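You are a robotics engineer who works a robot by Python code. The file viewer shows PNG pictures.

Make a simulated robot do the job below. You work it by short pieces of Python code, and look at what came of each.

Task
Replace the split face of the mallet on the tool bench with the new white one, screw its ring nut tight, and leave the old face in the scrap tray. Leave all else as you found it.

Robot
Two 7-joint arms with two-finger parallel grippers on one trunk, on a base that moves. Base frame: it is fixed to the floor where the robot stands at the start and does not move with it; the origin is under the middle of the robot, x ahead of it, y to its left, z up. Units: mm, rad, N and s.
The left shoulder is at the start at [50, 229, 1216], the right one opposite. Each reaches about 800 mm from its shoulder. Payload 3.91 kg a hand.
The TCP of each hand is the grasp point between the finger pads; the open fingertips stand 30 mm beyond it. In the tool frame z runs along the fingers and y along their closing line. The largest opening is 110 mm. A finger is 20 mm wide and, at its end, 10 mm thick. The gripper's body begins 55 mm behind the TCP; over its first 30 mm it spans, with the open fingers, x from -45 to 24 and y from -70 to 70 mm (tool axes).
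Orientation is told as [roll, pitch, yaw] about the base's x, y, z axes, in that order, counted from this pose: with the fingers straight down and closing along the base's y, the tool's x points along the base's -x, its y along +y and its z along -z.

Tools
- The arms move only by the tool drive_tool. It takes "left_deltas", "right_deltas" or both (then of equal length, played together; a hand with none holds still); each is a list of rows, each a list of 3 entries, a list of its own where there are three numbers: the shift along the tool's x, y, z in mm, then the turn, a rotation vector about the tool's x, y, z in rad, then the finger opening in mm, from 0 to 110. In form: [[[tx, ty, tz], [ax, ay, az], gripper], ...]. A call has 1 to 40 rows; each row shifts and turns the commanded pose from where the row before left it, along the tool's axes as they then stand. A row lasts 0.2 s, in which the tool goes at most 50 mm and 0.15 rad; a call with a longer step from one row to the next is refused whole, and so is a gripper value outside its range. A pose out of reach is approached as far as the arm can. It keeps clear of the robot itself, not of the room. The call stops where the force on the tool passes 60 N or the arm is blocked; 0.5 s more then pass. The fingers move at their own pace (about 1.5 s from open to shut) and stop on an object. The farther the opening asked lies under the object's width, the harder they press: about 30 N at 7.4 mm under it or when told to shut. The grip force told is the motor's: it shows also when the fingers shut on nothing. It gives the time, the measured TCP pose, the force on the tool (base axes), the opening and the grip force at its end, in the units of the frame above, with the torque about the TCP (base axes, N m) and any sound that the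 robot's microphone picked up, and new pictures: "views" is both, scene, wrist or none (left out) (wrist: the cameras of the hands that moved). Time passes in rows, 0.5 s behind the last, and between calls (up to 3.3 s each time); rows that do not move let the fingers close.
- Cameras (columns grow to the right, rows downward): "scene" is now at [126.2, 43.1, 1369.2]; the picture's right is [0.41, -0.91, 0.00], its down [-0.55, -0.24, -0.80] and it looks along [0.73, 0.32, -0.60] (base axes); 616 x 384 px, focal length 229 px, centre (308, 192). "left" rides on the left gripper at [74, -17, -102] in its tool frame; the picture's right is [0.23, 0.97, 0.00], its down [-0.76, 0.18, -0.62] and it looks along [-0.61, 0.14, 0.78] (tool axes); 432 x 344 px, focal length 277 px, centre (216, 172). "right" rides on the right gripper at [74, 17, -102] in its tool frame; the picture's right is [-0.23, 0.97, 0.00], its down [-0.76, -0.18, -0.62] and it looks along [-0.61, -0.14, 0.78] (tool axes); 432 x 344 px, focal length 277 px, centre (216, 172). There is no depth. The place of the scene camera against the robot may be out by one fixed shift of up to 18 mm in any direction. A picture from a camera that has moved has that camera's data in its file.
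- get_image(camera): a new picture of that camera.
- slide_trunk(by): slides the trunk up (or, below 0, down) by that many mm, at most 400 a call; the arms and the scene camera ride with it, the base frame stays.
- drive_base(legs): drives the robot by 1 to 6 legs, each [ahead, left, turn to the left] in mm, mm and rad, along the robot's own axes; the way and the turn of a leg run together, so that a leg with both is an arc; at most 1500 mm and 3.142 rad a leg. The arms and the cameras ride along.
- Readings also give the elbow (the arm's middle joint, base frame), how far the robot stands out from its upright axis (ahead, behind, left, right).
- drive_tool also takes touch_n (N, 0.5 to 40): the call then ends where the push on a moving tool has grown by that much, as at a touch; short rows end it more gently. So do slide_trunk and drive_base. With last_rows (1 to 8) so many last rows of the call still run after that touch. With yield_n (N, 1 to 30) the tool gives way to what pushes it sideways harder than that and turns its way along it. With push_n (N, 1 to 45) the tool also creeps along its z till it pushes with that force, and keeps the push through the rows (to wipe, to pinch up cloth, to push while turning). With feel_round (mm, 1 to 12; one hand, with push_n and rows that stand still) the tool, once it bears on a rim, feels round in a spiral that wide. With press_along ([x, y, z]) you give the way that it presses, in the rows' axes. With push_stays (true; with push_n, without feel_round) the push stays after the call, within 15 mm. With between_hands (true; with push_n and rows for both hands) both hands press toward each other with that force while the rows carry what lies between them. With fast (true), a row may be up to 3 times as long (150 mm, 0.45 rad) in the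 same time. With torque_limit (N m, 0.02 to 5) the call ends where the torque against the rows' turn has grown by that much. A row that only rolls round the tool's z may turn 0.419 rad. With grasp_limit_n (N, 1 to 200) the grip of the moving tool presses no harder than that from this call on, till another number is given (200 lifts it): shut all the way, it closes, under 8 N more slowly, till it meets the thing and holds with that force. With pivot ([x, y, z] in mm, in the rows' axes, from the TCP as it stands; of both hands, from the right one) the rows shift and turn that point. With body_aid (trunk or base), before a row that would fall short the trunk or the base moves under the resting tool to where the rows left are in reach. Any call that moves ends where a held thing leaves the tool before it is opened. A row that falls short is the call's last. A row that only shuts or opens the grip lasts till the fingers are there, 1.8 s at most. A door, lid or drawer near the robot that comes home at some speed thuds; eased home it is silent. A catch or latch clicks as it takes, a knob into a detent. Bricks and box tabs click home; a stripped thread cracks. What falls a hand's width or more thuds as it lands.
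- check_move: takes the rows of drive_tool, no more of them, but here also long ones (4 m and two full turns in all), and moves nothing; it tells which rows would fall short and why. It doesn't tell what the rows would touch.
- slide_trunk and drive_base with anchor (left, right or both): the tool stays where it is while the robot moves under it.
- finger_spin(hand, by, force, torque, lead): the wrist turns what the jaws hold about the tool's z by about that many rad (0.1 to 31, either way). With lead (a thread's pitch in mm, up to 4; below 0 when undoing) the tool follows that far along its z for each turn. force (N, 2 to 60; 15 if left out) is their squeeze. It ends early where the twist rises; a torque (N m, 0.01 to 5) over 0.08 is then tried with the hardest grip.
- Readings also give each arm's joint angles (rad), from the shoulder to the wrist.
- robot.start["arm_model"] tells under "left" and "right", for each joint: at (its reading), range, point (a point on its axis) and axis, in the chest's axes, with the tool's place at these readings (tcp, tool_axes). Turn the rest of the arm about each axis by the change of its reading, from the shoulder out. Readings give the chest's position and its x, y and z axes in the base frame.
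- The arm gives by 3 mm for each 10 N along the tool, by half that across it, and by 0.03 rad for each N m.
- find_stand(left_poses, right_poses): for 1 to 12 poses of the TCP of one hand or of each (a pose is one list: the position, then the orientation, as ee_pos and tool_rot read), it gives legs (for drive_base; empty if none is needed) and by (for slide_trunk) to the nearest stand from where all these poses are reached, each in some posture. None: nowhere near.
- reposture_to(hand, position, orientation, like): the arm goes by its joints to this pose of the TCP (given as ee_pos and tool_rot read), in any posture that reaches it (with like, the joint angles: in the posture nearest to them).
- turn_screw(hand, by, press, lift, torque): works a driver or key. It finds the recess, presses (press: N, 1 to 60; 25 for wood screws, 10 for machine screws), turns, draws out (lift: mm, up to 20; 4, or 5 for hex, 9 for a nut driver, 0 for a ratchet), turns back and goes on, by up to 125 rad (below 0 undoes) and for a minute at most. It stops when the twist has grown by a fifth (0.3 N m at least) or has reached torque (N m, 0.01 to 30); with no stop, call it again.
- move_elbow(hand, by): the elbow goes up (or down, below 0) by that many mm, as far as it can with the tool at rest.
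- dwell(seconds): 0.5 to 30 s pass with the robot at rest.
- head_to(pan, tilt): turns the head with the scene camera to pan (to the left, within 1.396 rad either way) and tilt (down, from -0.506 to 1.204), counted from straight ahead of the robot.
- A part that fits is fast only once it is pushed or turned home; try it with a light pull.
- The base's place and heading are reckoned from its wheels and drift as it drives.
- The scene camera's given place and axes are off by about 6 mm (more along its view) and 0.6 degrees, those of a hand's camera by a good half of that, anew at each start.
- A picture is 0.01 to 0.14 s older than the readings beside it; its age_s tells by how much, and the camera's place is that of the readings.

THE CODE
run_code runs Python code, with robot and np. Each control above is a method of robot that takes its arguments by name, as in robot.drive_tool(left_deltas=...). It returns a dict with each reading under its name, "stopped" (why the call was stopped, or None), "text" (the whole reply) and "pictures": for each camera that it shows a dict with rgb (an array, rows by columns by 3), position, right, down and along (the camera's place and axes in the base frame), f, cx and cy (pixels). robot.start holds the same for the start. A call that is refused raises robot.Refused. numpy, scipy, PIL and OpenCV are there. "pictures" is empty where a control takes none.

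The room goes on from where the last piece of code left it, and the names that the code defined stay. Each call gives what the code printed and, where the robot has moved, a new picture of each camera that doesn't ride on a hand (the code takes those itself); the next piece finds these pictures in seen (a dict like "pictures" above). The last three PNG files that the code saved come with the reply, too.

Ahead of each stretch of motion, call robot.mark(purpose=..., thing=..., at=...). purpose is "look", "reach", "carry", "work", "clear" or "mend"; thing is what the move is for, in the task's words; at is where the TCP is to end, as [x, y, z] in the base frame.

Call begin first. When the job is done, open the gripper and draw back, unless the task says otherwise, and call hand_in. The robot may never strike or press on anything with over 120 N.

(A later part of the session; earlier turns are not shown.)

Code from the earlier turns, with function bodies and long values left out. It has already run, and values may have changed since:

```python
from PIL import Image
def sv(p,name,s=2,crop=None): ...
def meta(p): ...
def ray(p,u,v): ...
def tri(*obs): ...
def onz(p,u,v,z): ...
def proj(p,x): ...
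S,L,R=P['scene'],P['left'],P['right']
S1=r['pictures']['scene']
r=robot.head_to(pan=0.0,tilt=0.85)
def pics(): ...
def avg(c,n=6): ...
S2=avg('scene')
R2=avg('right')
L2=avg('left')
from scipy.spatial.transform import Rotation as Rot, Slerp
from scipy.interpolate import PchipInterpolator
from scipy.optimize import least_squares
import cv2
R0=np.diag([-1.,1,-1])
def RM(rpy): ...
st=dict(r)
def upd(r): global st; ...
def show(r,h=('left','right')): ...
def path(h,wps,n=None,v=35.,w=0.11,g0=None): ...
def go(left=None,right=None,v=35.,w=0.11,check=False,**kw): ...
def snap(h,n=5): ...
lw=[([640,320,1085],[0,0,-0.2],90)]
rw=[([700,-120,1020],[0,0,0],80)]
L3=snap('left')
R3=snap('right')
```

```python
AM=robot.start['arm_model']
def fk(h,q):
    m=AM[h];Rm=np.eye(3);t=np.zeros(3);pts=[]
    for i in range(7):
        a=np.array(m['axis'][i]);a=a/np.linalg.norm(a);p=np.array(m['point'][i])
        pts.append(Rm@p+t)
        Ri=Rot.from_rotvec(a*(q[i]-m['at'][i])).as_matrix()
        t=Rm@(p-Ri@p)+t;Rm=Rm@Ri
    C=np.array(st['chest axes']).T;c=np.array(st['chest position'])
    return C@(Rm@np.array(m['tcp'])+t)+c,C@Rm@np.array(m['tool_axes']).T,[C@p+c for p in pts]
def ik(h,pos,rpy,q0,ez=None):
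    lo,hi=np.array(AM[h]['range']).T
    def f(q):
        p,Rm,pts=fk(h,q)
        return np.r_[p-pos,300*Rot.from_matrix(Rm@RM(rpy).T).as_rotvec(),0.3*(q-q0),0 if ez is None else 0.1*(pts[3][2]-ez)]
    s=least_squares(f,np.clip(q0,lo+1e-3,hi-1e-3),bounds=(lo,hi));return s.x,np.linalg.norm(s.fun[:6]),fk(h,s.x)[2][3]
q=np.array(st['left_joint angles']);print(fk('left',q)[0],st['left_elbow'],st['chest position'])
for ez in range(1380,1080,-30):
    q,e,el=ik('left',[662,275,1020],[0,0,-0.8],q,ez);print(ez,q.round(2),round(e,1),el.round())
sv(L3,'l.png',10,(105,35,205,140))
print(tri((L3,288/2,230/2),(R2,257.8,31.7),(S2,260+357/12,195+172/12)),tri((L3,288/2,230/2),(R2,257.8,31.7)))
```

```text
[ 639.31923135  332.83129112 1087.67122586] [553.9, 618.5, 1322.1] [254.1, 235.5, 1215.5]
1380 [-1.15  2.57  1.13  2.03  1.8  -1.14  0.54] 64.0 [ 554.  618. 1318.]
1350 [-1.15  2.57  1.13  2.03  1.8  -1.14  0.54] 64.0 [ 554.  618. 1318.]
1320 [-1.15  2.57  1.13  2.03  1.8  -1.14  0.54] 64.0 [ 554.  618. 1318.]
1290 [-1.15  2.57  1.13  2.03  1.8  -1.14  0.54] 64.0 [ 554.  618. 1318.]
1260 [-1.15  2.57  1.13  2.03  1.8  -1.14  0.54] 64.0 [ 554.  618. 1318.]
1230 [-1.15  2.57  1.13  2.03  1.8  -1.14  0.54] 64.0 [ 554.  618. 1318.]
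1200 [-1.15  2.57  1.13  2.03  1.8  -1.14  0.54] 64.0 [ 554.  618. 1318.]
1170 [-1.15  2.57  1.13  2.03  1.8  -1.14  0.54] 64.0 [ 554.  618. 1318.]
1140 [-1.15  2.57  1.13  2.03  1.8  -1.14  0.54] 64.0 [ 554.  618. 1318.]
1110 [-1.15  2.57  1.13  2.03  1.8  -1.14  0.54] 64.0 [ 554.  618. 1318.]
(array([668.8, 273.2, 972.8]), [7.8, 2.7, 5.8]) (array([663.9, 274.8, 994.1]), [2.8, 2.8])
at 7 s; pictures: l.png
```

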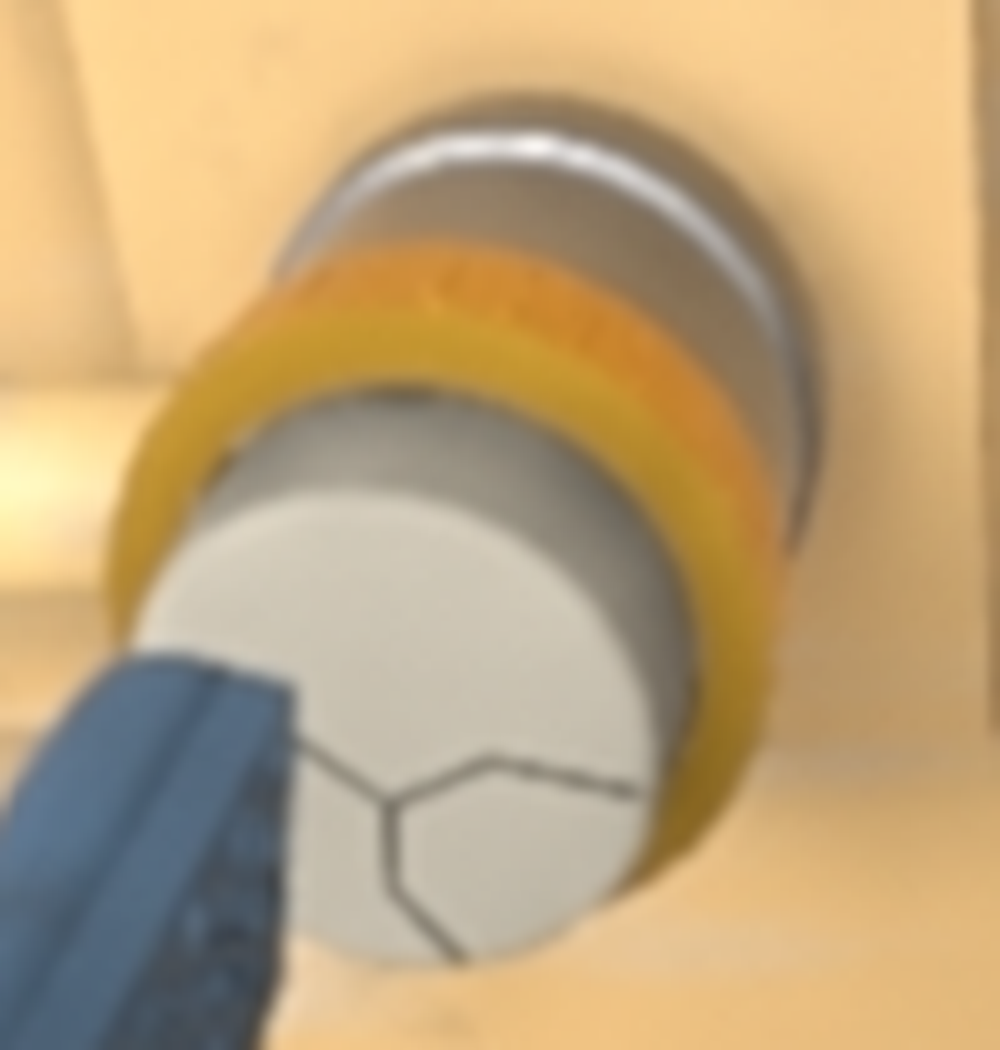

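```python
q0=np.array(st['left_joint angles'])
for ez in (1320,1270,1220,1170):
  for tgt in ([655,280,1075],[662,275,950]):
    q,e,el=ik('left',tgt,[0,0,-0.8],np.array([1.7,0.58,-1.6,1.99,1.7,-1.5,0.5]),ez);print(ez,tgt,q.round(2),round(e,1),el.round())
q1,e,el=ik('left',[655,280,1070],[0,0,-0.8],np.array([1.7,0.58,-1.6,1.99,1.7,-1.5,0.5]),1220)
for t in np.linspace(0,1,11):
    p,Rm,pts=fk('left',q0+(q1-q0)*t);print(round(t,1),p.round(),Rm[:,2].round(2),pts[3].round())
go([([662,275,1030],[0,0,-0.8],90),([662,275,950],[0,0,-0.8],90)],check=True)
```

```text
1320 [655, 280, 1075] [ 1.95  0.39 -1.84  1.85  1.88 -1.37  0.57] 0.0 [ 579.  566. 1320.]
1320 [662, 275, 950] [ 1.96  0.18 -2.28  1.8   1.88 -0.91  0.56] 0.0 [ 594.  506. 1320.]
1270 [655, 280, 1075] [ 1.76  0.42 -1.63  1.85  1.74 -1.54  0.62] 0.0 [ 590.  573. 1270.]
1270 [662, 275, 950] [ 1.78  0.3  -2.06  1.79  1.69 -1.11  0.62] 0.0 [ 601.  539. 1270.]
1220 [655, 280, 1075] [ 1.58  0.42 -1.42  1.85  1.62 -1.72  0.64] 0.0 [ 596.  571. 1220.]
1220 [662, 275, 950] [ 1.6   0.37 -1.85  1.79  1.54 -1.3   0.63] 0.0 [ 600.  558. 1220.]
1170 [655, 280, 1075] [ 1.39  0.37 -1.21  1.85  1.49 -1.9   0.63] 0.0 [ 597.  559. 1170.]
1170 [662, 275, 950] [ 1.42  0.4  -1.64  1.79  1.41 -1.48  0.61] 0.0 [ 594.  566. 1170.]
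0.0 [ 639.  333. 1088.] [-0.  0. -1.] [ 554.  617. 1319.]
0.1 [ 678.  453. 1119.] [ 0.09  0.12 -0.99] [ 489.  673. 1353.]
0.2 [ 675.  561. 1142.] [ 0.12  0.15 -0.98] [ 418.  719. 1352.]
0.3 [ 651.  634. 1135.] [ 0.12  0.08 -0.99] [ 359.  752. 1318.]
0.4 [ 631.  662. 1102.] [ 0.11 -0.07 -0.99] [ 327.  771. 1260.]
0.5 [ 631.  641. 1060.] [ 0.09 -0.24 -0.97] [ 330.  773. 1194.]
0.6 [ 648.  580. 1031.] [ 0.04 -0.39 -0.92] [ 366.  759. 1139.]
0.7 [ 667.  494. 1026.] [-0.04 -0.46 -0.89] [ 427.  729. 1110.]
0.8 [ 675.  404. 1039.] [-0.11 -0.42 -0.9 ] [ 497.  686. 1115.]
0.9 [ 667.  328. 1057.] [-0.12 -0.25 -0.96] [ 558.  633. 1154.]
1.0 [ 655.  280. 1070.] [-0. -0. -1.] [ 596.  572. 1220.]
10 left hand would fall short: row 1, 2, 3, 4, 5, 6, 7, 8, 9, 10 (row 1: joint 1, 2 at its end (1 is at the shoulder); short by 9.0 mm and 0.07 rad; another posture of the arm reaches the last pose; with body_aid the robot looks for a place from which the rows are in reach)
at 7 s; pictures: scene
```

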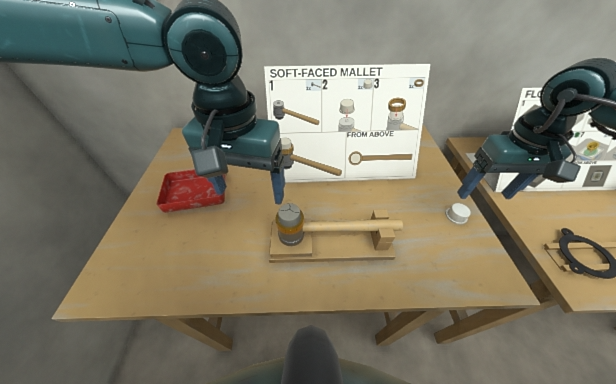

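```python
robot.mark(purpose="reach",thing="ring nut",at=[660,278,1075])
try:
    r=upd(robot.reposture_to(hand='left',position=[660,278,1075],orientation=[0,0,-0.9],like=[1.7,0.42,-1.56,1.85,1.7,-1.6,0.53]));show(r)
    L4=snap('left');sv(L4,'l.png')
except robot.Refused as e: print(e)
```

```text
it found no way there; nothing moved
at 7 s; pictures: scene
```

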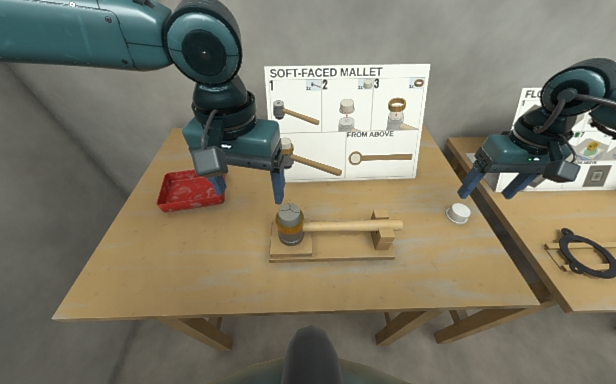

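```python
done=False
for y in (340,380,420,460,500,540):
    tgt=[660,y,1075]
    q1,e,el=ik('left',tgt,[0,0,-0.7],np.array([1.5,0.8,-1.4,1.99,1.7,-1.5,0.5]),1230)
    robot.mark(purpose="reach",thing="ring nut",at=tgt)
    try:
        r=upd(robot.reposture_to(hand='left',position=tgt,orientation=[0,0,-0.7],like=q1.tolist()));show(r);done=True;break
    except robot.Refused as e: print(y,q1.round(2),e)
if done:
    L4=snap('left');sv(L4,'l.png')
```

```text
t 12.8 stopped: None
left [661.0, 341.9, 1076.0] [-0.004, 0.0, -0.697] F [0.2, 0.0, 0.5] T [-0.02, -0.05, -0.02] open 90.2 grip 0.0 q [1.585, 0.609, -1.429, 1.934, 1.637, -1.703, 0.632]
right [700.9, -121.9, 1020.3] [0.0, -0.001, -0.003] F [-0.2, 0.4, 0.2] T [0.01, -0.01, 0.03] open 80.0 grip 0.0 q [1.518, 1.178, -1.525, 1.775, -1.592, 1.573, -2.545]
at 13 s; pictures: scene, l.png
```

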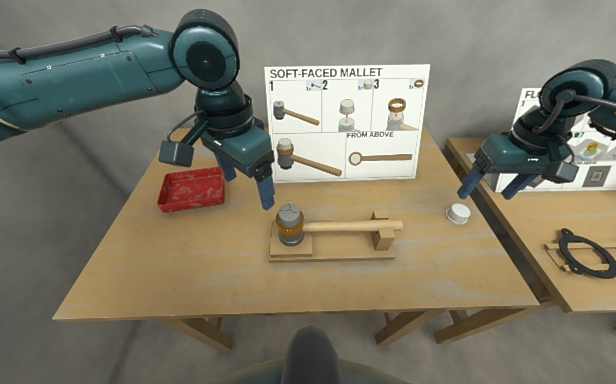

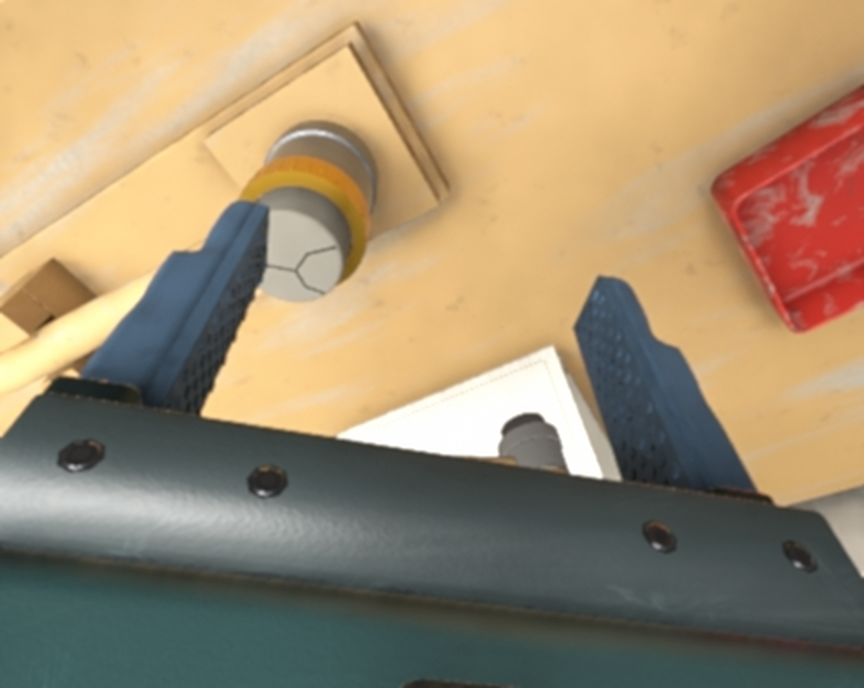

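```python
print(tri((L3,144.0,115.4),(L4,148.3,135.0)))
robot.mark(purpose="reach",thing="ring nut",at=[662,275,955])
go([([663,278,1050],[0,0,-1.4],90),([663,274,1015],[0,0,-1.8],90)])
L5=snap('left');sv(L5,'l.png');S5=avg('scene')
```

```text
(array([669.1, 275.2, 989.1]), [0.3, 0.3])
t 15.7 stopped: None
left [661.5, 272.6, 1014.5] [-0.003, 0.002, -1.801] F [-0.5, 0.2, 0.1] T [0.01, -0.03, 0.0] open 90.2 grip 0.0 q [1.489, 0.4, -1.52, 1.822, 1.503, -1.613, -0.38]
  left joints allow a turn about the tool's z of : [2.618, -3.491]
at 16 s; pictures: scene, l.png
```

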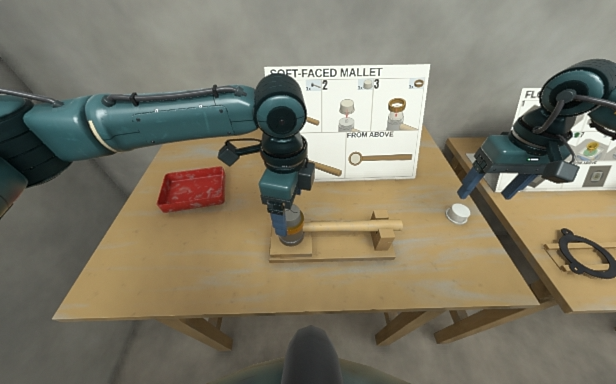

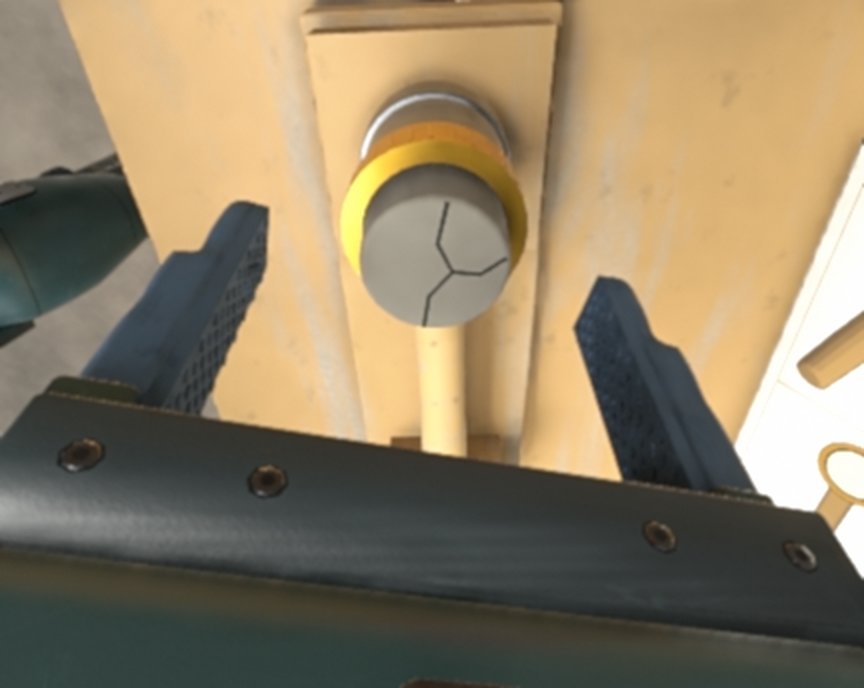

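```python
sv(L3,'a.png',8,(95,5,225,140));sv(L4,'b.png',8,(95,5,235,155));sv(L5,'c.png',7,(140,0,300,170))
for p in (L3,L4,L5,L2):
    Rm=RM(p['rot']) if 'rot' in p else None
    if Rm is not None: print(Rm.T@(np.array(p['position'])-p['tcp']),Rm.T@np.array(p['along']),p['along'])
```

```text
[  74.40478193  -17.72169139 -101.97489927] [-0.61010947  0.14016477  0.7798327 ] [ 0.6232  0.0242 -0.7817]
[  74.32062647  -19.59146377 -102.42245373] [-0.60715737  0.1424742   0.78173636] [ 0.555  -0.2829 -0.7823]
[  73.59237912  -17.60790021 -102.00065483] [-0.60469155  0.1429788   0.78346678] [-7.000e-04 -6.193e-01 -7.851e-01]
at 16 s; pictures: a.png, b.png, c.png
```

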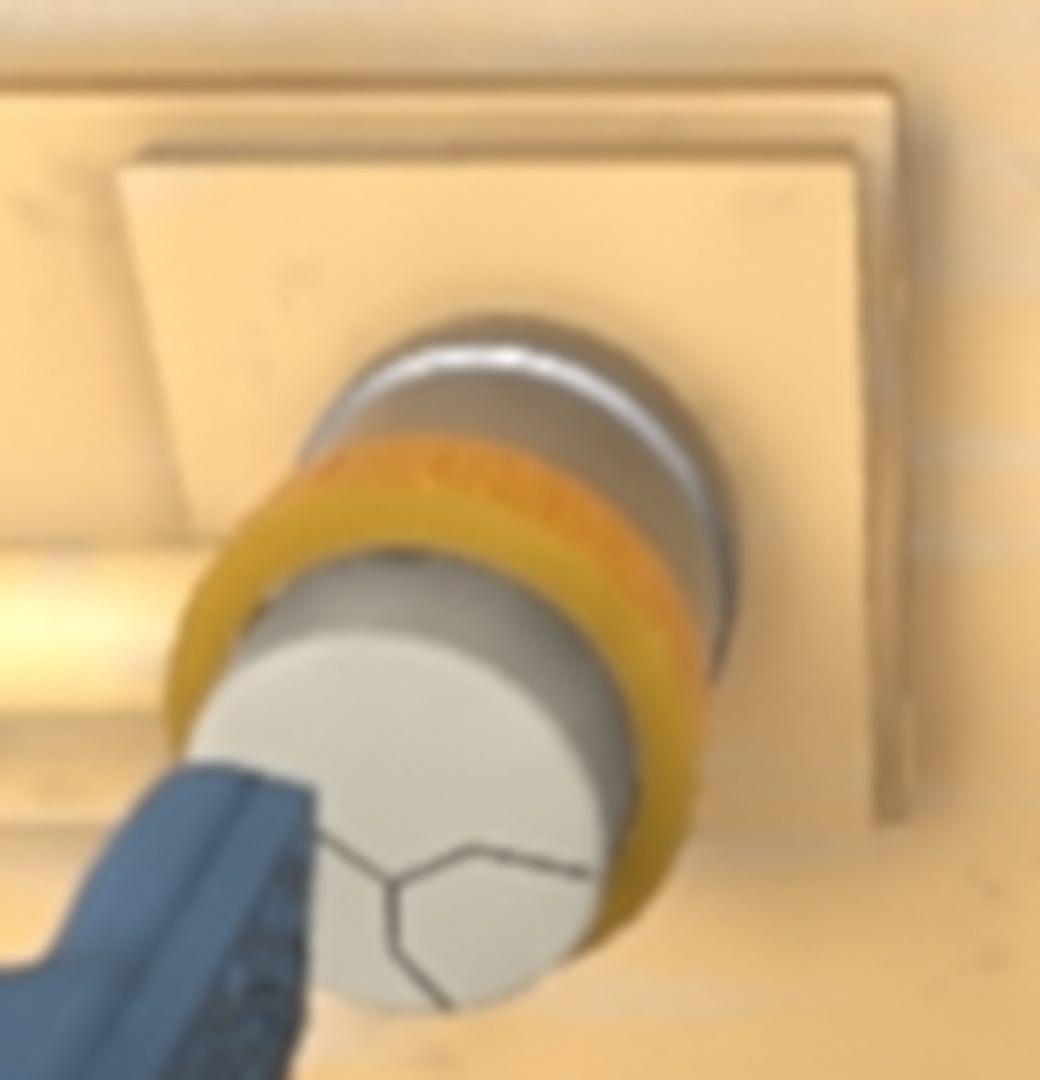

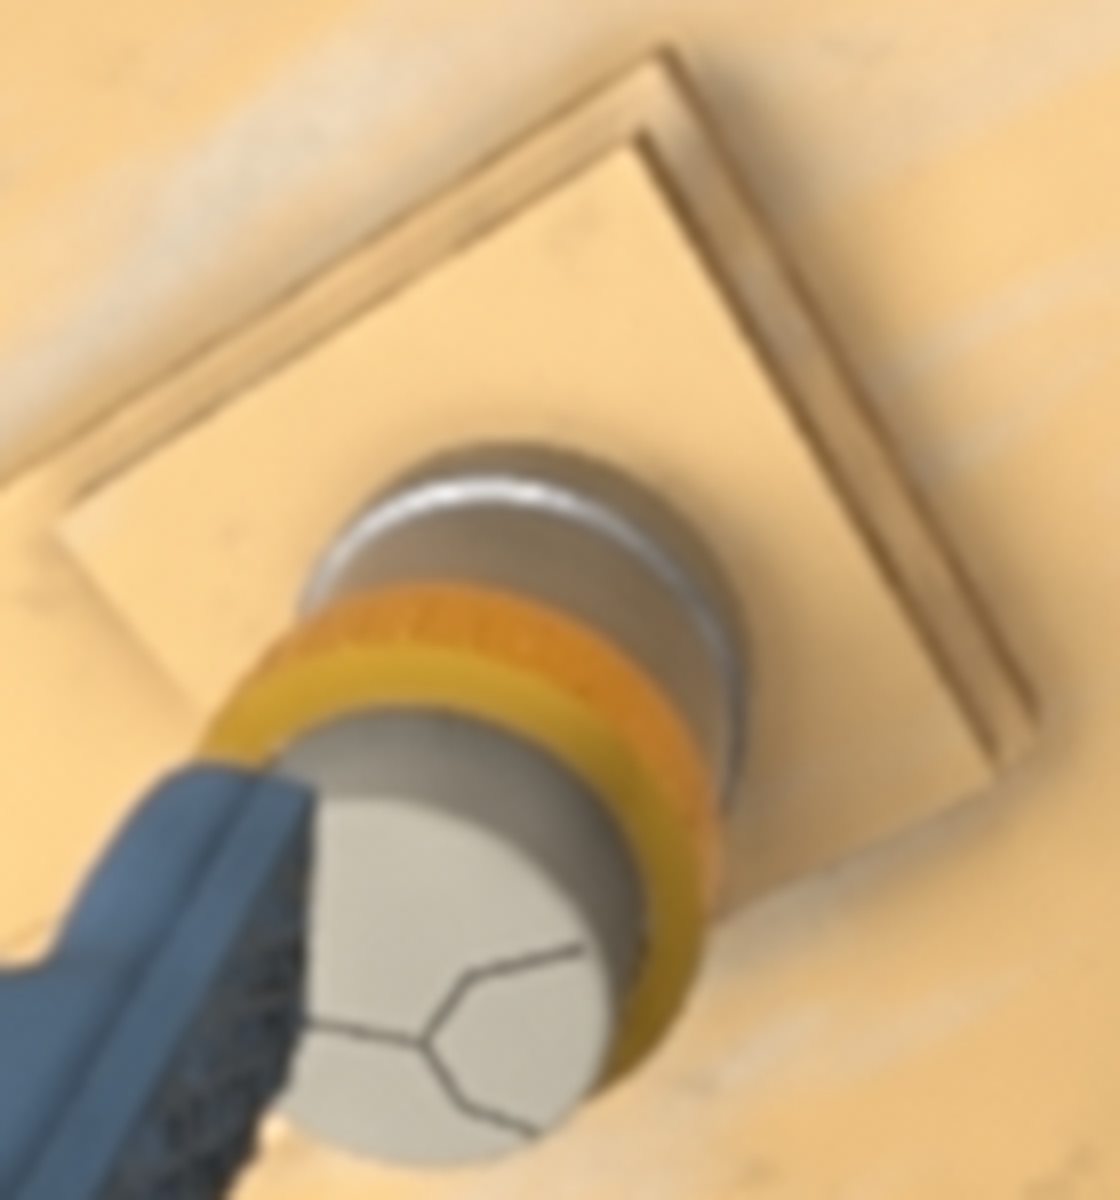

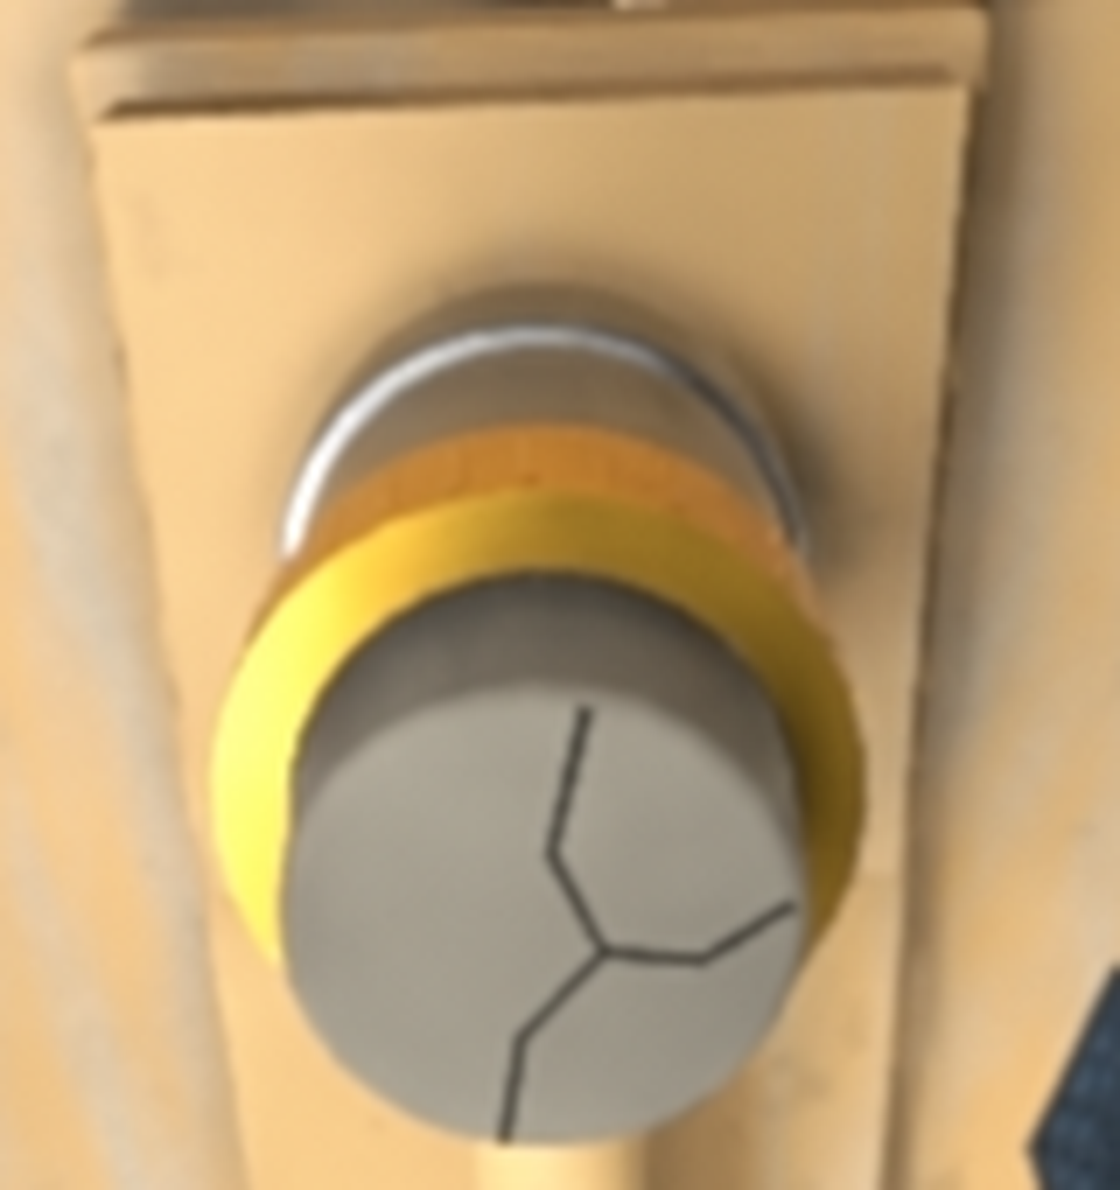

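```python
def A_(x,y): return (95+x/8,5+y/8)
def C_(x,y): return (140+x/7,y/7)
def R_(x,y): return (200+x/10,y/10)
def S_(x,y): return (260+x/12,195+y/12)
V={'L3':(L3,'left'),'L4':(L4,'left'),'L5':(L5,'left'),'L2':(L2,'left'),'R2':(R2,'right'),'R3':(R3,'right'),'S2':(S2,'scene')}
OB={'c0':{'L3':A_(393,884),'L4':A_(423,1043),'L5':C_(606,951),'R2':R_(578,317),'S2':S_(357,172)},
'c1':{'L3':A_(474,849),'L4':A_(468,977),'L5':C_(551,852),'R2':R_(665,243)},
'c2':{'L3':A_(592,875),'L4':A_(585,947),'L5':C_(586,706),'R2':R_(805,238)},
'c3':{'L3':A_(394,950),'L4':A_(463,1106),'L5':C_(704,961),'R2':R_(582,411)},
'c4':{'L3':A_(454,1011),'L4':A_(540,1137),'L5':C_(794,904),'R2':R_(648,472)},
'c5':{'L5':C_(521,1040),'R2':R_(479,261)},
'c6':{'L5':C_(504,1143),'R2':R_(360,271)},
'p0':{'L3':A_(855,163),'L4':A_(630,146),'L5':C_(93,124),'S2':S_(122,712)},
'p1':{'L3':A_(116,169),'L4':A_(52,527),'S2':S_(626,703)},
'p2':{'L3':A_(877,826),'L4':A_(998,779),'L5':C_(970,86),'R2':R_(912,380)},
'card':{'L3':(217,188),'L4':(277,173),'R2':(305,126),'S2':(273.3,183)},
'card2':{'R3':(280.5,191),'S2':(330+685/8,60+944/8)},
'white':{'R3':(198.8,114.8),'S2':(330+1050/8,60+1201/8)},
}
FING={'left':[((134.5,104),1,-45.1),((133.3,131),-1,-45.1),((299,138.5),1,45.1),((287,163.8),-1,45.1),((115,99.5),1,-55),((114.5,128),-1,-55),((315,142),1,55),((302.5,166.5),-1,55)],
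'right':[((136,128.5),1,-40),((149.5,154),-1,-40),((295.5,94.5),1,40),((297.5,124),-1,40),((108.5,135),1,-55),((123.5,161.5),-1,-55),((328,87.5),1,55),((327.5,121),-1,55)]}
def camR(p): 
    M=np.array([p['right'],p['down'],p['along']],float).T;u,_,vt=np.linalg.svd(M);return u@vt
MOUNT={}
for h,ps in (('left',[L3,L4,L5]),('right',[R2,R3])):
    MOUNT[h]=(np.array([74,-17.4 if h=='left' else 17.4,-102]),Rot.from_matrix([RM(p['rot']).T@camR(p) for p in ps]).mean().as_matrix())
def cam(p,e,n=np.zeros(6)):
    M=camR(p);o=np.array(p['position'])+M@e[:3]+n[:3];M=Rot.from_rotvec(n[3:]).as_matrix()@M@Rot.from_rotvec(e[3:]).as_matrix()
    q=dict(p);q.update(position=o,right=M[:,0],down=M[:,1],along=M[:,2]);return q
def toolcam(h,e):
    o,M=MOUNT[h];return cam(dict(position=o,right=M[:,0],down=M[:,1],along=M[:,2],f=277.2,cx=216.,cy=172.),e)
def bundle():
    vn=list(V);pn=list(OB);cn=['left','right','scene']
    X0=np.array([tri(*[(V[k][0],*uv) for k,uv in OB[n].items()])[0] for n in pn])
    def un(x):
        E=dict(zip(cn,x[:18].reshape(3,6)));N=dict(zip(vn,x[18:18+6*len(vn)].reshape(-1,6)));X=dict(zip(pn,x[18+6*len(vn):-2].reshape(-1,3)));return E,N,X,x[-2:]
    def f(x):
        E,N,X,ab=un(x);res=[]
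        C={k:cam(V[k][0],E[V[k][1]],N[k]) for k in vn}
        for n in pn:
            for k,uv in OB[n].items(): res+=list((proj(C[k],X[n])-uv)/(0.25 if n[0]=='c' and len(n)==2 else 0.5))
        for h in FING:
            tc=toolcam(h,E[h])
            for uv,s,y in FING[h]: res+=list((proj(tc,[s*ab[0],y,ab[1]])-uv)/np.array([0.7,1.5]))
        res+=[(ab[1]-30)/1.,(ab[0]-7)/3]
        for c in cn: res+=list(E[c]/(np.array([3,3,4,.006,.006,.006]) if c!='scene' else np.array([10,10,12,.01,.01,.01])))
        for k in vn: res+=list(N[k]/np.array([.7,.7,.7,.002,.002,.002]))
        res+=[(X['c%d'%i][2]-X['c0'][2])/0.2 for i in range(1,7)]+[(X['p%d'%i][2]-X['p0'][2])/0.2 for i in (1,2)]
        return np.array(res)
    s=least_squares(f,np.r_[np.zeros(18+6*len(vn)),X0.ravel(),7,30],x_scale='jac',loss='soft_l1')
    E,N,X,ab=un(s.x);print('rms',np.sqrt(np.mean(s.fun**2)),'ab',ab)
    for c in E: print(c,E[c].round(4))
    for n in X: print(n,X[n].round(1))
    return E,N,X
E,N,X=bundle()
CC={k:cam(V[k][0],E[V[k][1]],N[k]) for k in V}
for k in N: print(k,N[k].round(3))
def circ(obs,z=None,r=None,xy=None,x0=(662,275,960,25)):
    def un(x):
        x=x.copy()
        if z is not None:x[2]=z
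        if r is not None:x[3]=r
        if xy is not None:x[:2]=xy
        return x
    def f(x):
        x=un(x);out=[]
        for c,pts in obs:
            for u,v in pts:
                o,d=ray(c,u,v);q=o+d*(x[2]-o[2])/d[2];out.append(np.linalg.norm(q[:2]-x[:2])-x[3])
        return out
    s=least_squares(f,np.array(x0,float));return un(s.x).round(2),round(float(np.std(s.fun)),2)
top=[(CC['L5'],[C_(*a) for a in [(545,683),(400,727),(305,820),(281,920),(330,1050),(430,1122),(560,1146),(700,1095),(790,980),(790,825),(690,722)]]),
(CC['L3'],[A_(*a) for a in [(360,631),(250,665),(195,740),(480,665),(570,750),(604,850),(560,960),(420,1015),(330,995)]]),
(CC['L4'],[A_(*a) for a in [(370,797),(500,838),(580,920),(612,1020),(560,1125),(440,1168),(320,1140)]])]
print('face top',circ(top),circ(top,z=X['c0'][2]))
rin=[(CC['L5'],[C_(*a) for a in [(545,568),(400,612),(310,720),(700,622),(780,725)]]),(CC['L3'],[A_(*a) for a in [(405,546),(280,585),(520,580),(600,660),(640,780)]]),(CC['L4'],[A_(*a) for a in [(405,704),(300,732),(520,735),(610,820),(647,920)]])]
print('ring inner',circ(rin))
rout=[(CC['L5'],[C_(*a) for a in [(545,487),(400,515),(270,620),(211,790),(240,920),(700,530),(820,650),(866,800),(835,920)]]),(CC['L3'],[A_(*a) for a in [(410,481),(280,515),(190,610),(168,700),(540,520),(650,620),(697,760),(660,890)]]),(CC['L4'],[A_(*a) for a in [(410,645),(280,680),(540,675),(650,770),(704,920),(670,1045)]])]
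print('ring outer top',circ(rout))
rb=[(CC['L5'],[C_(*a) for a in [(545,422),(420,448),(320,520),(670,450),(770,535)]]),(CC['L3'],[A_(*a) for a in [(430,433),(330,455),(540,458),(640,535),(695,630)]]),(CC['L4'],[A_(*a) for a in [(440,580),(330,603),(560,605),(660,690),(712,790)]])]
print('ring bottom',circ(rb))
```

```text
rms 0.5142084616553487 ab [ 8.65759608 29.8237568 ]
left [ 8.9170e-01 -2.4060e+00 -3.0973e+00  1.1000e-03 -6.3000e-03 -2.2000e-03]
right [-6.0730e-01  2.0810e-01  9.5133e+00 -3.0000e-04  1.9000e-03  2.4000e-03]
scene [ 7.17200e-01 -1.18501e+01  1.44147e+01 -2.10000e-03 -4.70000e-03
 -4.70000e-03]
c0 [667.7 272.5 984.2]
c1 [663.4 281.2 984.2]
c2 [665.9 293.2 984.2]
c3 [675.6 271.7 984.2]
c4 [682.4 277.  984.3]
c5 [661.  264.3 984.3]
c6 [659.4 253.7 984.2]
p0 [616.3 316.2 893.4]
p1 [619.9 226.6 893.4]
p2 [705.3 319.5 893.3]
card [852.9 339.1 863.5]
card2 [875.9 -79.8 863.2]
white [ 743.5 -146.4  884.3]
L3 [-0.555 -0.151  0.011 -0.     0.001 -0.   ]
L4 [ 0.195 -0.355 -0.05  -0.    -0.001 -0.001]
L5 [0.726 0.227 0.007 0.    0.    0.   ]
L2 [-0.  0. -0. -0. -0. -0.]
R2 [-0.457  0.278 -0.059  0.     0.001  0.   ]
R3 [ 0.077 -0.007  0.089  0.    -0.    -0.   ]
S2 [ 0.049 -0.003  0.001  0.     0.     0.   ]
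face top (array([662.82, 273.18, 982.55,  21.  ]), 0.24) (array([662.36, 273.98, 984.2 ,  20.78]), 0.39)
ring inner (array([662.66, 272.88, 962.83,  22.37]), 0.24)
ring outer top (array([662.2 , 273.86, 964.17,  28.42]), 0.32)
ring bottom (array([662.43, 273.35, 942.7 ,  27.6 ]), 0.24)
at 16 s; pictures: none, as the robot has not moved
```

```python
print('handle end',tri((CC['S2'],330+580/8,60+1322/8),(CC['R2'],54,71.5)))
print(circ(rb,r=28.4,xy=(662.4,273.5)),circ(rb,r=28.0,xy=(662.4,273.5)))
for z in (920,925,930):
    print(z,onz(CC['L3'],*A_(100,548),z),onz(CC['L3'],*A_(100,712),z),onz(CC['L5'],*C_(476,1170),z),onz(CC['L5'],*C_(650,1170),z),onz(CC['S2'],*S_(620,328),z),onz(CC['S2'],*S_(620,442),z))
def overlay(c,circles,name,s,crop):
    im=np.array(Image.fromarray(np.asarray(c['rgb']).astype('uint8')).crop(crop).resize(((crop[2]-crop[0])*s,(crop[3]-crop[1])*s),Image.LANCZOS))
    for x,y,z,r in circles:
        for t in np.linspace(0,2*np.pi,60):
            u=(proj(c,[x+r*np.cos(t),y+r*np.sin(t),z])-crop[:2])*s;cv2.circle(im,(int(u[0]),int(u[1])),2,(0,0,255),-1)
    Image.fromarray(im).save(name)
AX=np.array([662.5,273.5])
overlay(CC['S2'],[(*AX,984,20.8),(*AX,964,28.4),(*AX,945,28.4),(*AX,893.4,23)],'a.png',12,(260,195,330,260))
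print('tray',[onz(CC['L2'],u/2,v/2,890) for u,v in [(245,295),(452,297),(444,403),(270,402)]],[onz(CC['S2'],u/2,v/2,890) for u,v in [(447,390),(313,410),(331,347),(446,333)]])
```

```text
handle end (array([668. ,  34.4, 929.3]), [0.3, 0.3])
(array([662.4 , 273.5 , 945.81,  28.4 ]), 0.34) (array([662.4 , 273.5 , 944.45,  28.  ]), 0.28)
920 [656.8 225.1 920. ] [677.9 220.7 920. ] [654.2 202.  920. ] [676.4 202.1 920. ] [680.4 228.5 920. ] [656.1 228.6 920. ]
925 [655. 227. 925.] [675.7 222.6 925. ] [654.4 205.8 925. ] [676.1 205.9 925. ] [677.  228.6 925. ] [653.1 228.7 925. ]
930 [653.2 228.9 930. ] [673.6 224.6 930. ] [654.6 209.6 930. ] [675.7 209.7 930. ] [673.7 228.7 930. ] [650.  228.7 930. ]
tray [array([781.7, 463.4, 890. ]), array([746.8, 619.4, 890. ]), array([859.2, 640.6, 890. ]), array([894.4, 487.7, 890. ])] [array([783.9, 458.4, 890. ]), array([749.6, 619. , 890. ]), array([863.1, 643.7, 890. ]), array([893.6, 487.4, 890. ])]
at 16 s; pictures: a.png
```

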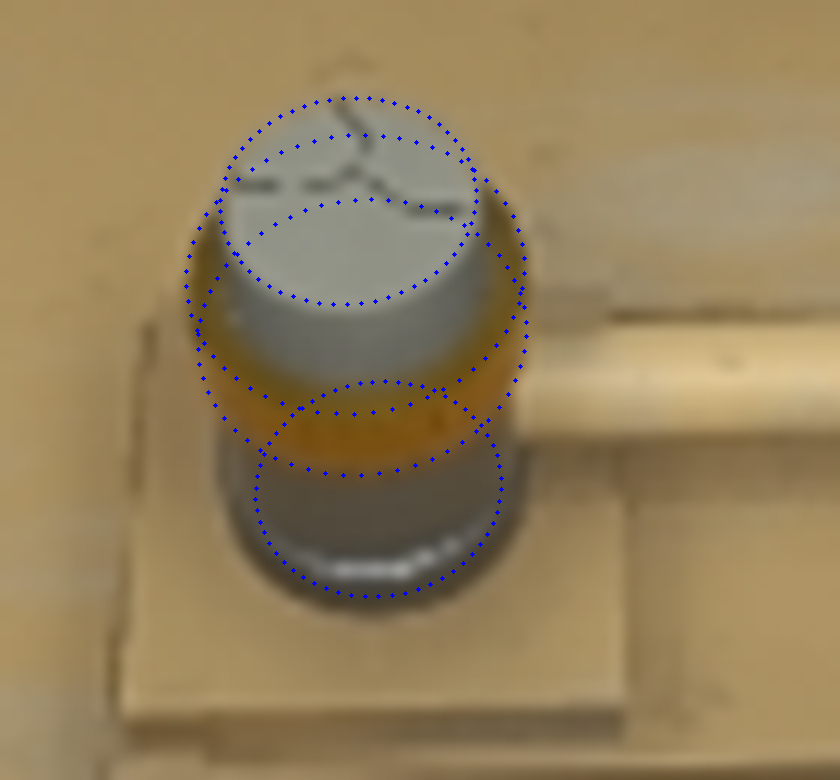

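```python
Z=[0,0,0]
def rows_(h,rows,**kw):
    r=upd(robot.drive_tool(**{h+'_deltas':rows},**kw));show(r,h);return r
robot.mark(purpose="reach",thing="ring nut",at=[662.5,273.5,976.5])
rows=path('left',[([662.4,273.3,976.5],[0,0,-2.2],74)],v=12)
rows_('left',rows+[[Z,Z,74]])
L6=snap('left');sv(L6,'l.png')
c=cam(L6,E['left']);print(L6['position'])
overlay(c,[(*AX,984,20.8),(*AX,964,28.4),(*AX,945,28.4)]+[(*X['c%d'%i],0.1) for i in range(7)],'a.png',4,(100,30,330,240))
```

```text
t 17.4 stopped: None
left [663.9, 273.7, 975.3] [0.003, 0.006, -2.199] F [0.7, -0.3, 1.2] T [-0.03, -0.02, -0.02] open 73.7 grip 0.0 q [1.431, 0.398, -1.574, 1.806, 1.426, -1.548, -0.787]
  left joints allow a turn about the tool's z of : [2.094, -3.84]
[ 691.6  344.  1078.8]
at 17 s; pictures: scene, l.png, a.png
```

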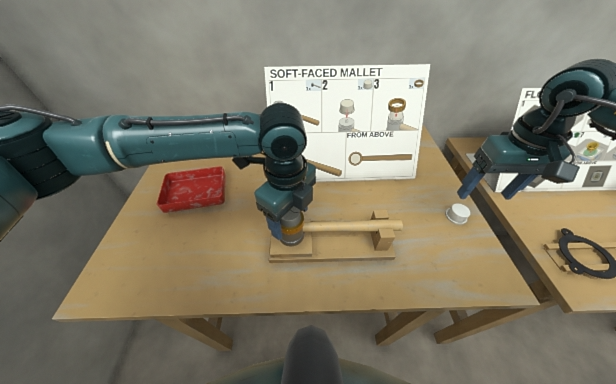

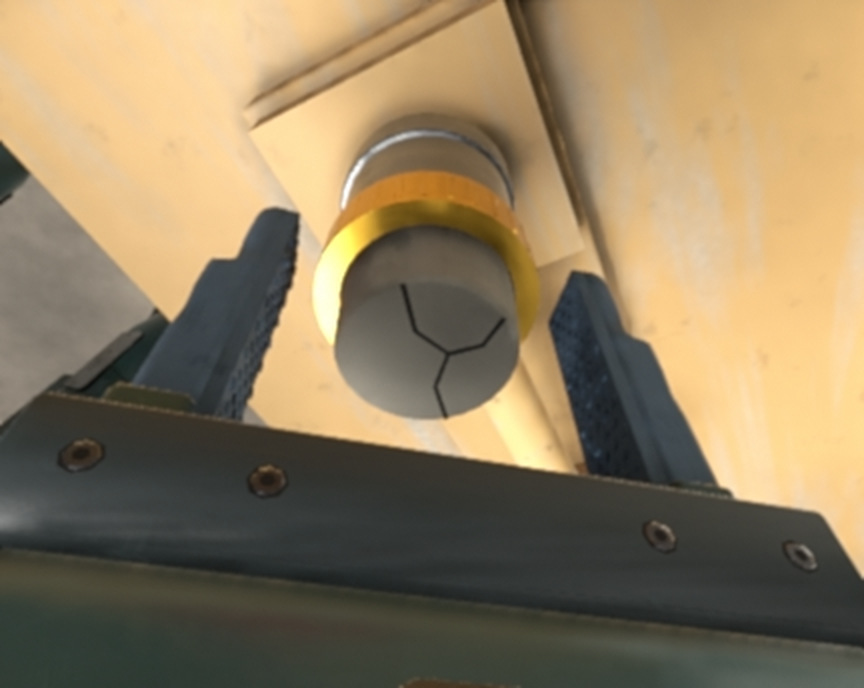

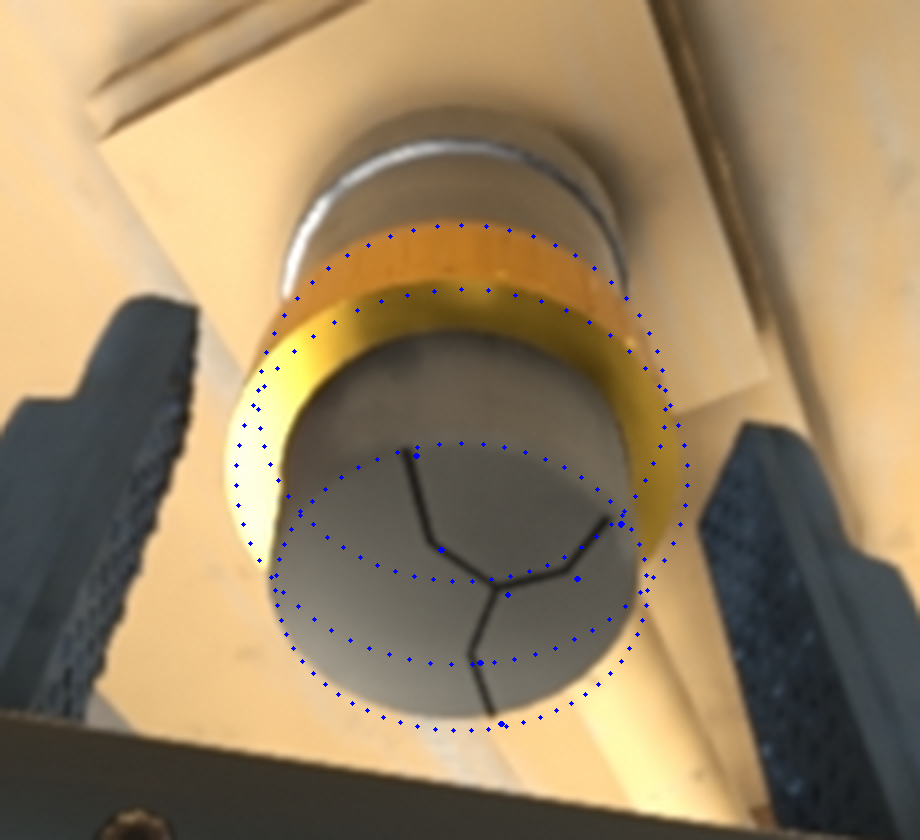

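```python
def D_(x,y): return (100+x/4,30+y/4)
V['L6']=(L6,'left')
for n,a in dict(c0=(497,586),c1=(429,542),c2=(406,449),c3=(567,570),c4=(609,517),c5=(471,654),c6=(493,715),p0=(100,139),p2=(769,379)).items(): OB[n]['L6']=D_(*a)
E,N,X=bundle();print(N['L6'].round(3))
CC={k:cam(V[k][0],E[V[k][1]],N[k]) for k in V}
TL=toolcam('left',E['left'])
t6=[D_(*a) for a in [(268,575),(290,650),(360,702),(450,718),(540,702),(610,650),(638,585),(450,442),(330,480),(590,490)]]
r6=[D_(*a) for a in [(224,460),(240,540),(250,375),(330,308),(450,279),(570,305),(650,375),(679,460),(660,535)]]
def recam(obs,ks): return [(CC[k],o[1]) for k,o in zip(ks,obs)]
ks=['L5','L3','L4']
print(circ(recam(top,ks)+[(CC['L6'],t6)]),circ(recam(rout,ks)+[(CC['L6'],r6)]))
print('tool frame',circ([(TL,t6)],r=20.9,x0=(0,0,-5,20)),circ([(TL,r6)],r=28.5,x0=(0,0,12,20)))
```

```text
rms 17.843738700252466 ab [ 8.67033885 29.82205365]
left [ 1.2958e+00 -2.5609e+00 -3.1893e+00  1.0000e-04 -8.4000e-03 -2.8000e-03]
right [-4.0340e-01  1.2210e-01  9.4888e+00 -7.0000e-04  6.0000e-04  1.8000e-03]
scene [ 5.18200e-01 -1.14578e+01  1.39212e+01 -1.90000e-03 -4.20000e-03
 -5.40000e-03]
c0 [667.5 272.5 983.8]
c1 [663.2 281.3 983.9]
c2 [665.7 293.2 983.9]
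c3 [675.5 271.6 983.8]
c4 [682.2 277.  984. ]
c5 [660.8 264.2 983.9]
c6 [659.3 253.6 983.8]
p0 [616.1 316.3 892.7]
p1 [619.7 226.3 892.7]
p2 [705.3 319.1 892.7]
card [852.6 338.7 863.5]
card2 [875.6 -80.1 863.4]
white [ 743.2 -146.5  884.9]
[ 6.820e-01 -3.710e-01  1.102e+00 -0.000e+00  1.000e-03  2.000e-03]
(array([662.29, 273.47, 983.21,  20.85]), 0.41) (array([662.1 , 273.79, 963.6 ,  28.56]), 0.35)
tool frame (array([-2.51, -0.81, -4.75, 20.9 ]), 0.35) (array([-0.17, -1.76, 12.75, 28.5 ]), 0.24)
at 17 s; pictures: none, as the robot has not moved
```

```python
del OB['p2']['L6']
E,N,X=bundle();CC={k:cam(V[k][0],E[V[k][1]],N[k]) for k in V};TL=toolcam('left',E['left'])
robot.mark(purpose="work",thing="ring nut",at=[662.3,273.5,976])
rows_('left',[[[-0.9,-1.5,-0.5],Z,66],[Z,Z,0],[Z,Z,0],[Z,Z,0]])
La=snap('left');Sa=avg('scene')
rows_('left',[[[0,0,-0.02],[0,0,-0.07],0]]*6,torque_limit=1.2)
Lb=snap('left');Sb=avg('scene')
sv(La,'a.png');sv(Lb,'b.png')
Image.fromarray(np.hstack([Sa['rgb'][170:280,250:420],Sb['rgb'][170:280,250:420]]).astype('uint8')).resize((1360,440),Image.LANCZOS).save('c.png')
```

```text
rms 0.5429418704261042 ab [ 8.67282733 29.8280191 ]
left [ 7.4020e-01 -2.4490e+00 -3.1654e+00  1.0000e-03 -5.3000e-03 -1.2000e-03]
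right [-5.638e-01  1.201e-01  9.498e+00 -6.000e-04  1.600e-03  2.200e-03]
scene [ 5.49000e-01 -1.16605e+01  1.32601e+01 -2.30000e-03 -4.70000e-03
 -6.00000e-03]
c0 [667.5 272.8 983.8]
c1 [663.1 281.5 983.9]
c2 [665.7 293.4 983.9]
c3 [675.4 271.9 983.8]
c4 [682.1 277.2 984.1]
c5 [660.8 264.4 983.9]
c6 [659.3 253.8 983.8]
p0 [616.3 316.5 891.8]
p1 [619.8 226.4 891.8]
p2 [705.5 319.7 891.8]
card [853.2 339.4 862.8]
card2 [875.6 -79.9 863.6]
white [ 743.  -146.3  885.4]
t 18.7 stopped: None
left [661.3, 272.8, 976.5] [0.001, 0.004, -2.198] F [0.6, -0.4, 0.3] T [0.0, 0.02, 0.01] open 56.7 grip 29.7 q [1.433, 0.4, -1.573, 1.815, 1.428, -1.55, -0.78]
  left_mean force : [0.54, -0.04, 0.2]
  right_mean force : [-0.34, -0.13, -0.05]
  left joints allow a turn about the tool's z of : [2.094, -3.84]
t 20.3 stopped: None
left [661.4, 272.8, 976.7] [0.009, 0.003, -1.78] F [0.9, -2.1, -0.4] T [-0.01, 0.05, -0.04] open 56.7 grip 29.7 q [1.422, 0.401, -1.56, 1.817, 1.421, -1.559, -0.363]
  left joints allow a turn about the tool's z of : [2.618, -3.491]
at 20 s; pictures: scene, a.png, b.png, c.png
```

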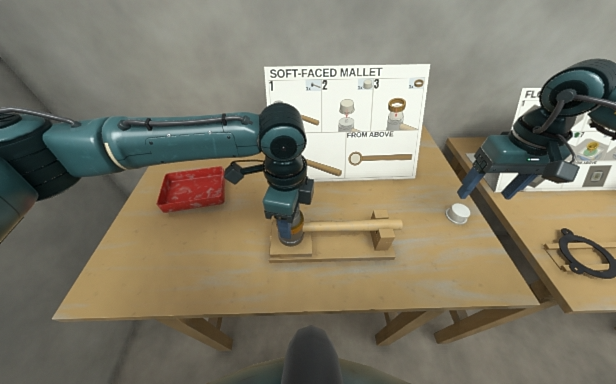

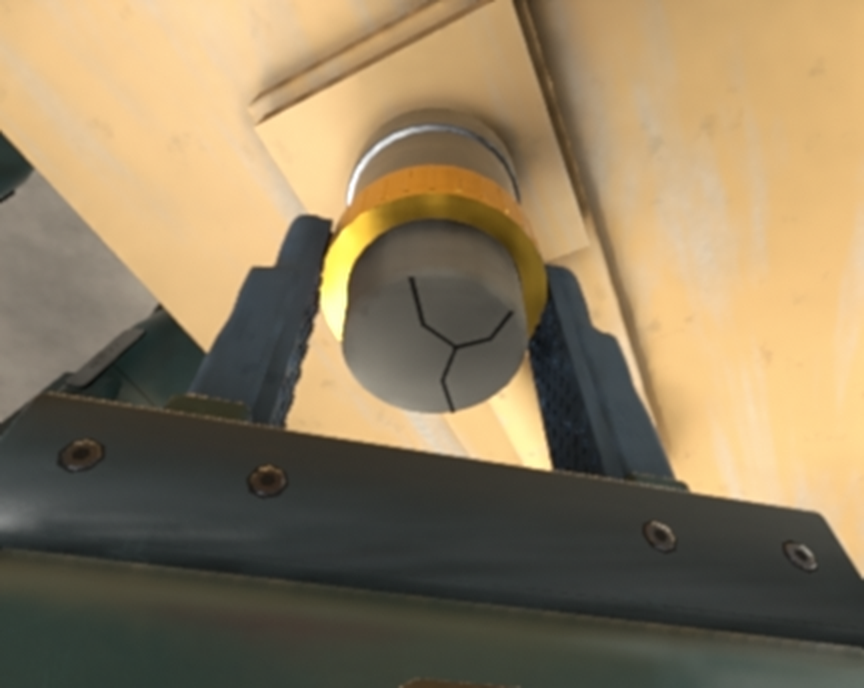

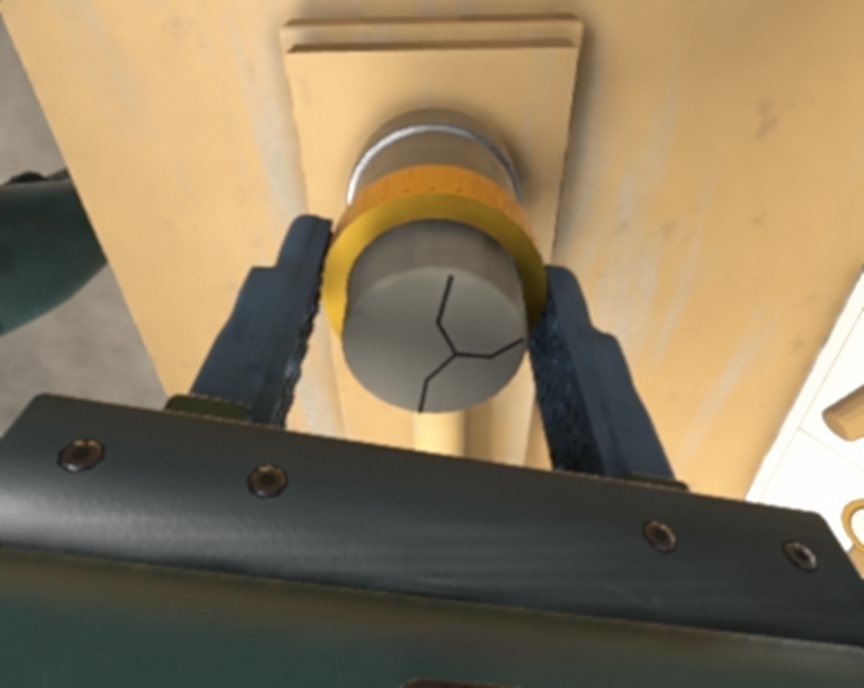

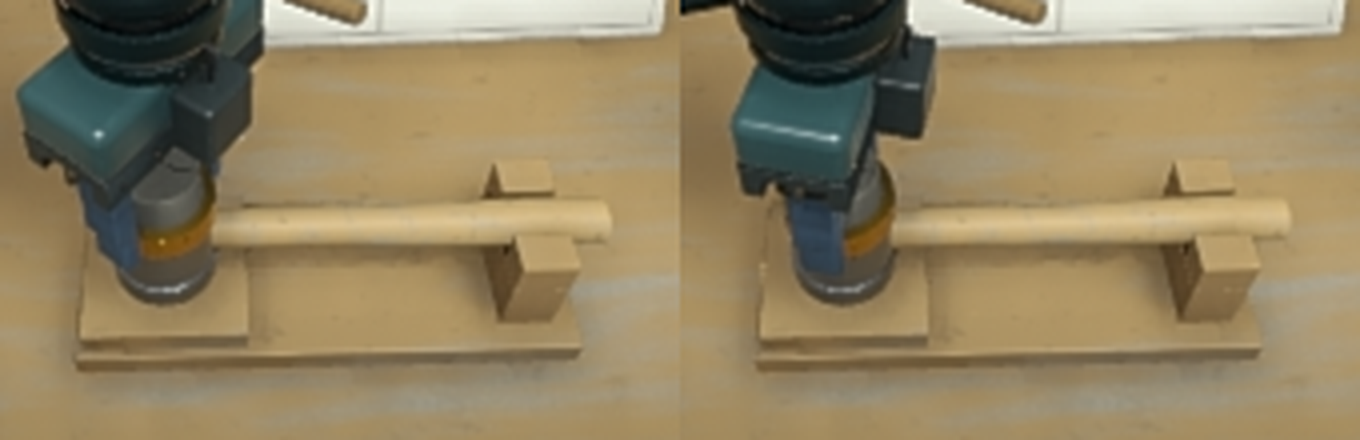

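```python
n=10;a=0.31
rows_('left',[[[0,0,-2*a/(2*np.pi)],[0,0,-a],0]]*n+[[Z,Z,0]]*2,torque_limit=1.0)
Lc=snap('left');sv(Lc,'a.png')
```

```text
t 22.7 stopped: None
left [662.1, 275.7, 978.2] [0.002, -0.004, 1.322] F [0.5, 3.1, 3.0] T [-0.01, 0.11, -0.02] open 56.7 grip 29.9 q [1.264, 0.389, -1.377, 1.81, 1.312, -1.71, 2.7]
  left_mean force : [0.82, 2.79, 3.53]
  right_mean force : [-0.04, 0.08, -0.12]
  left joints allow a turn about the tool's z of : [5.76, -0.349]
at 23 s; pictures: scene, a.png
```

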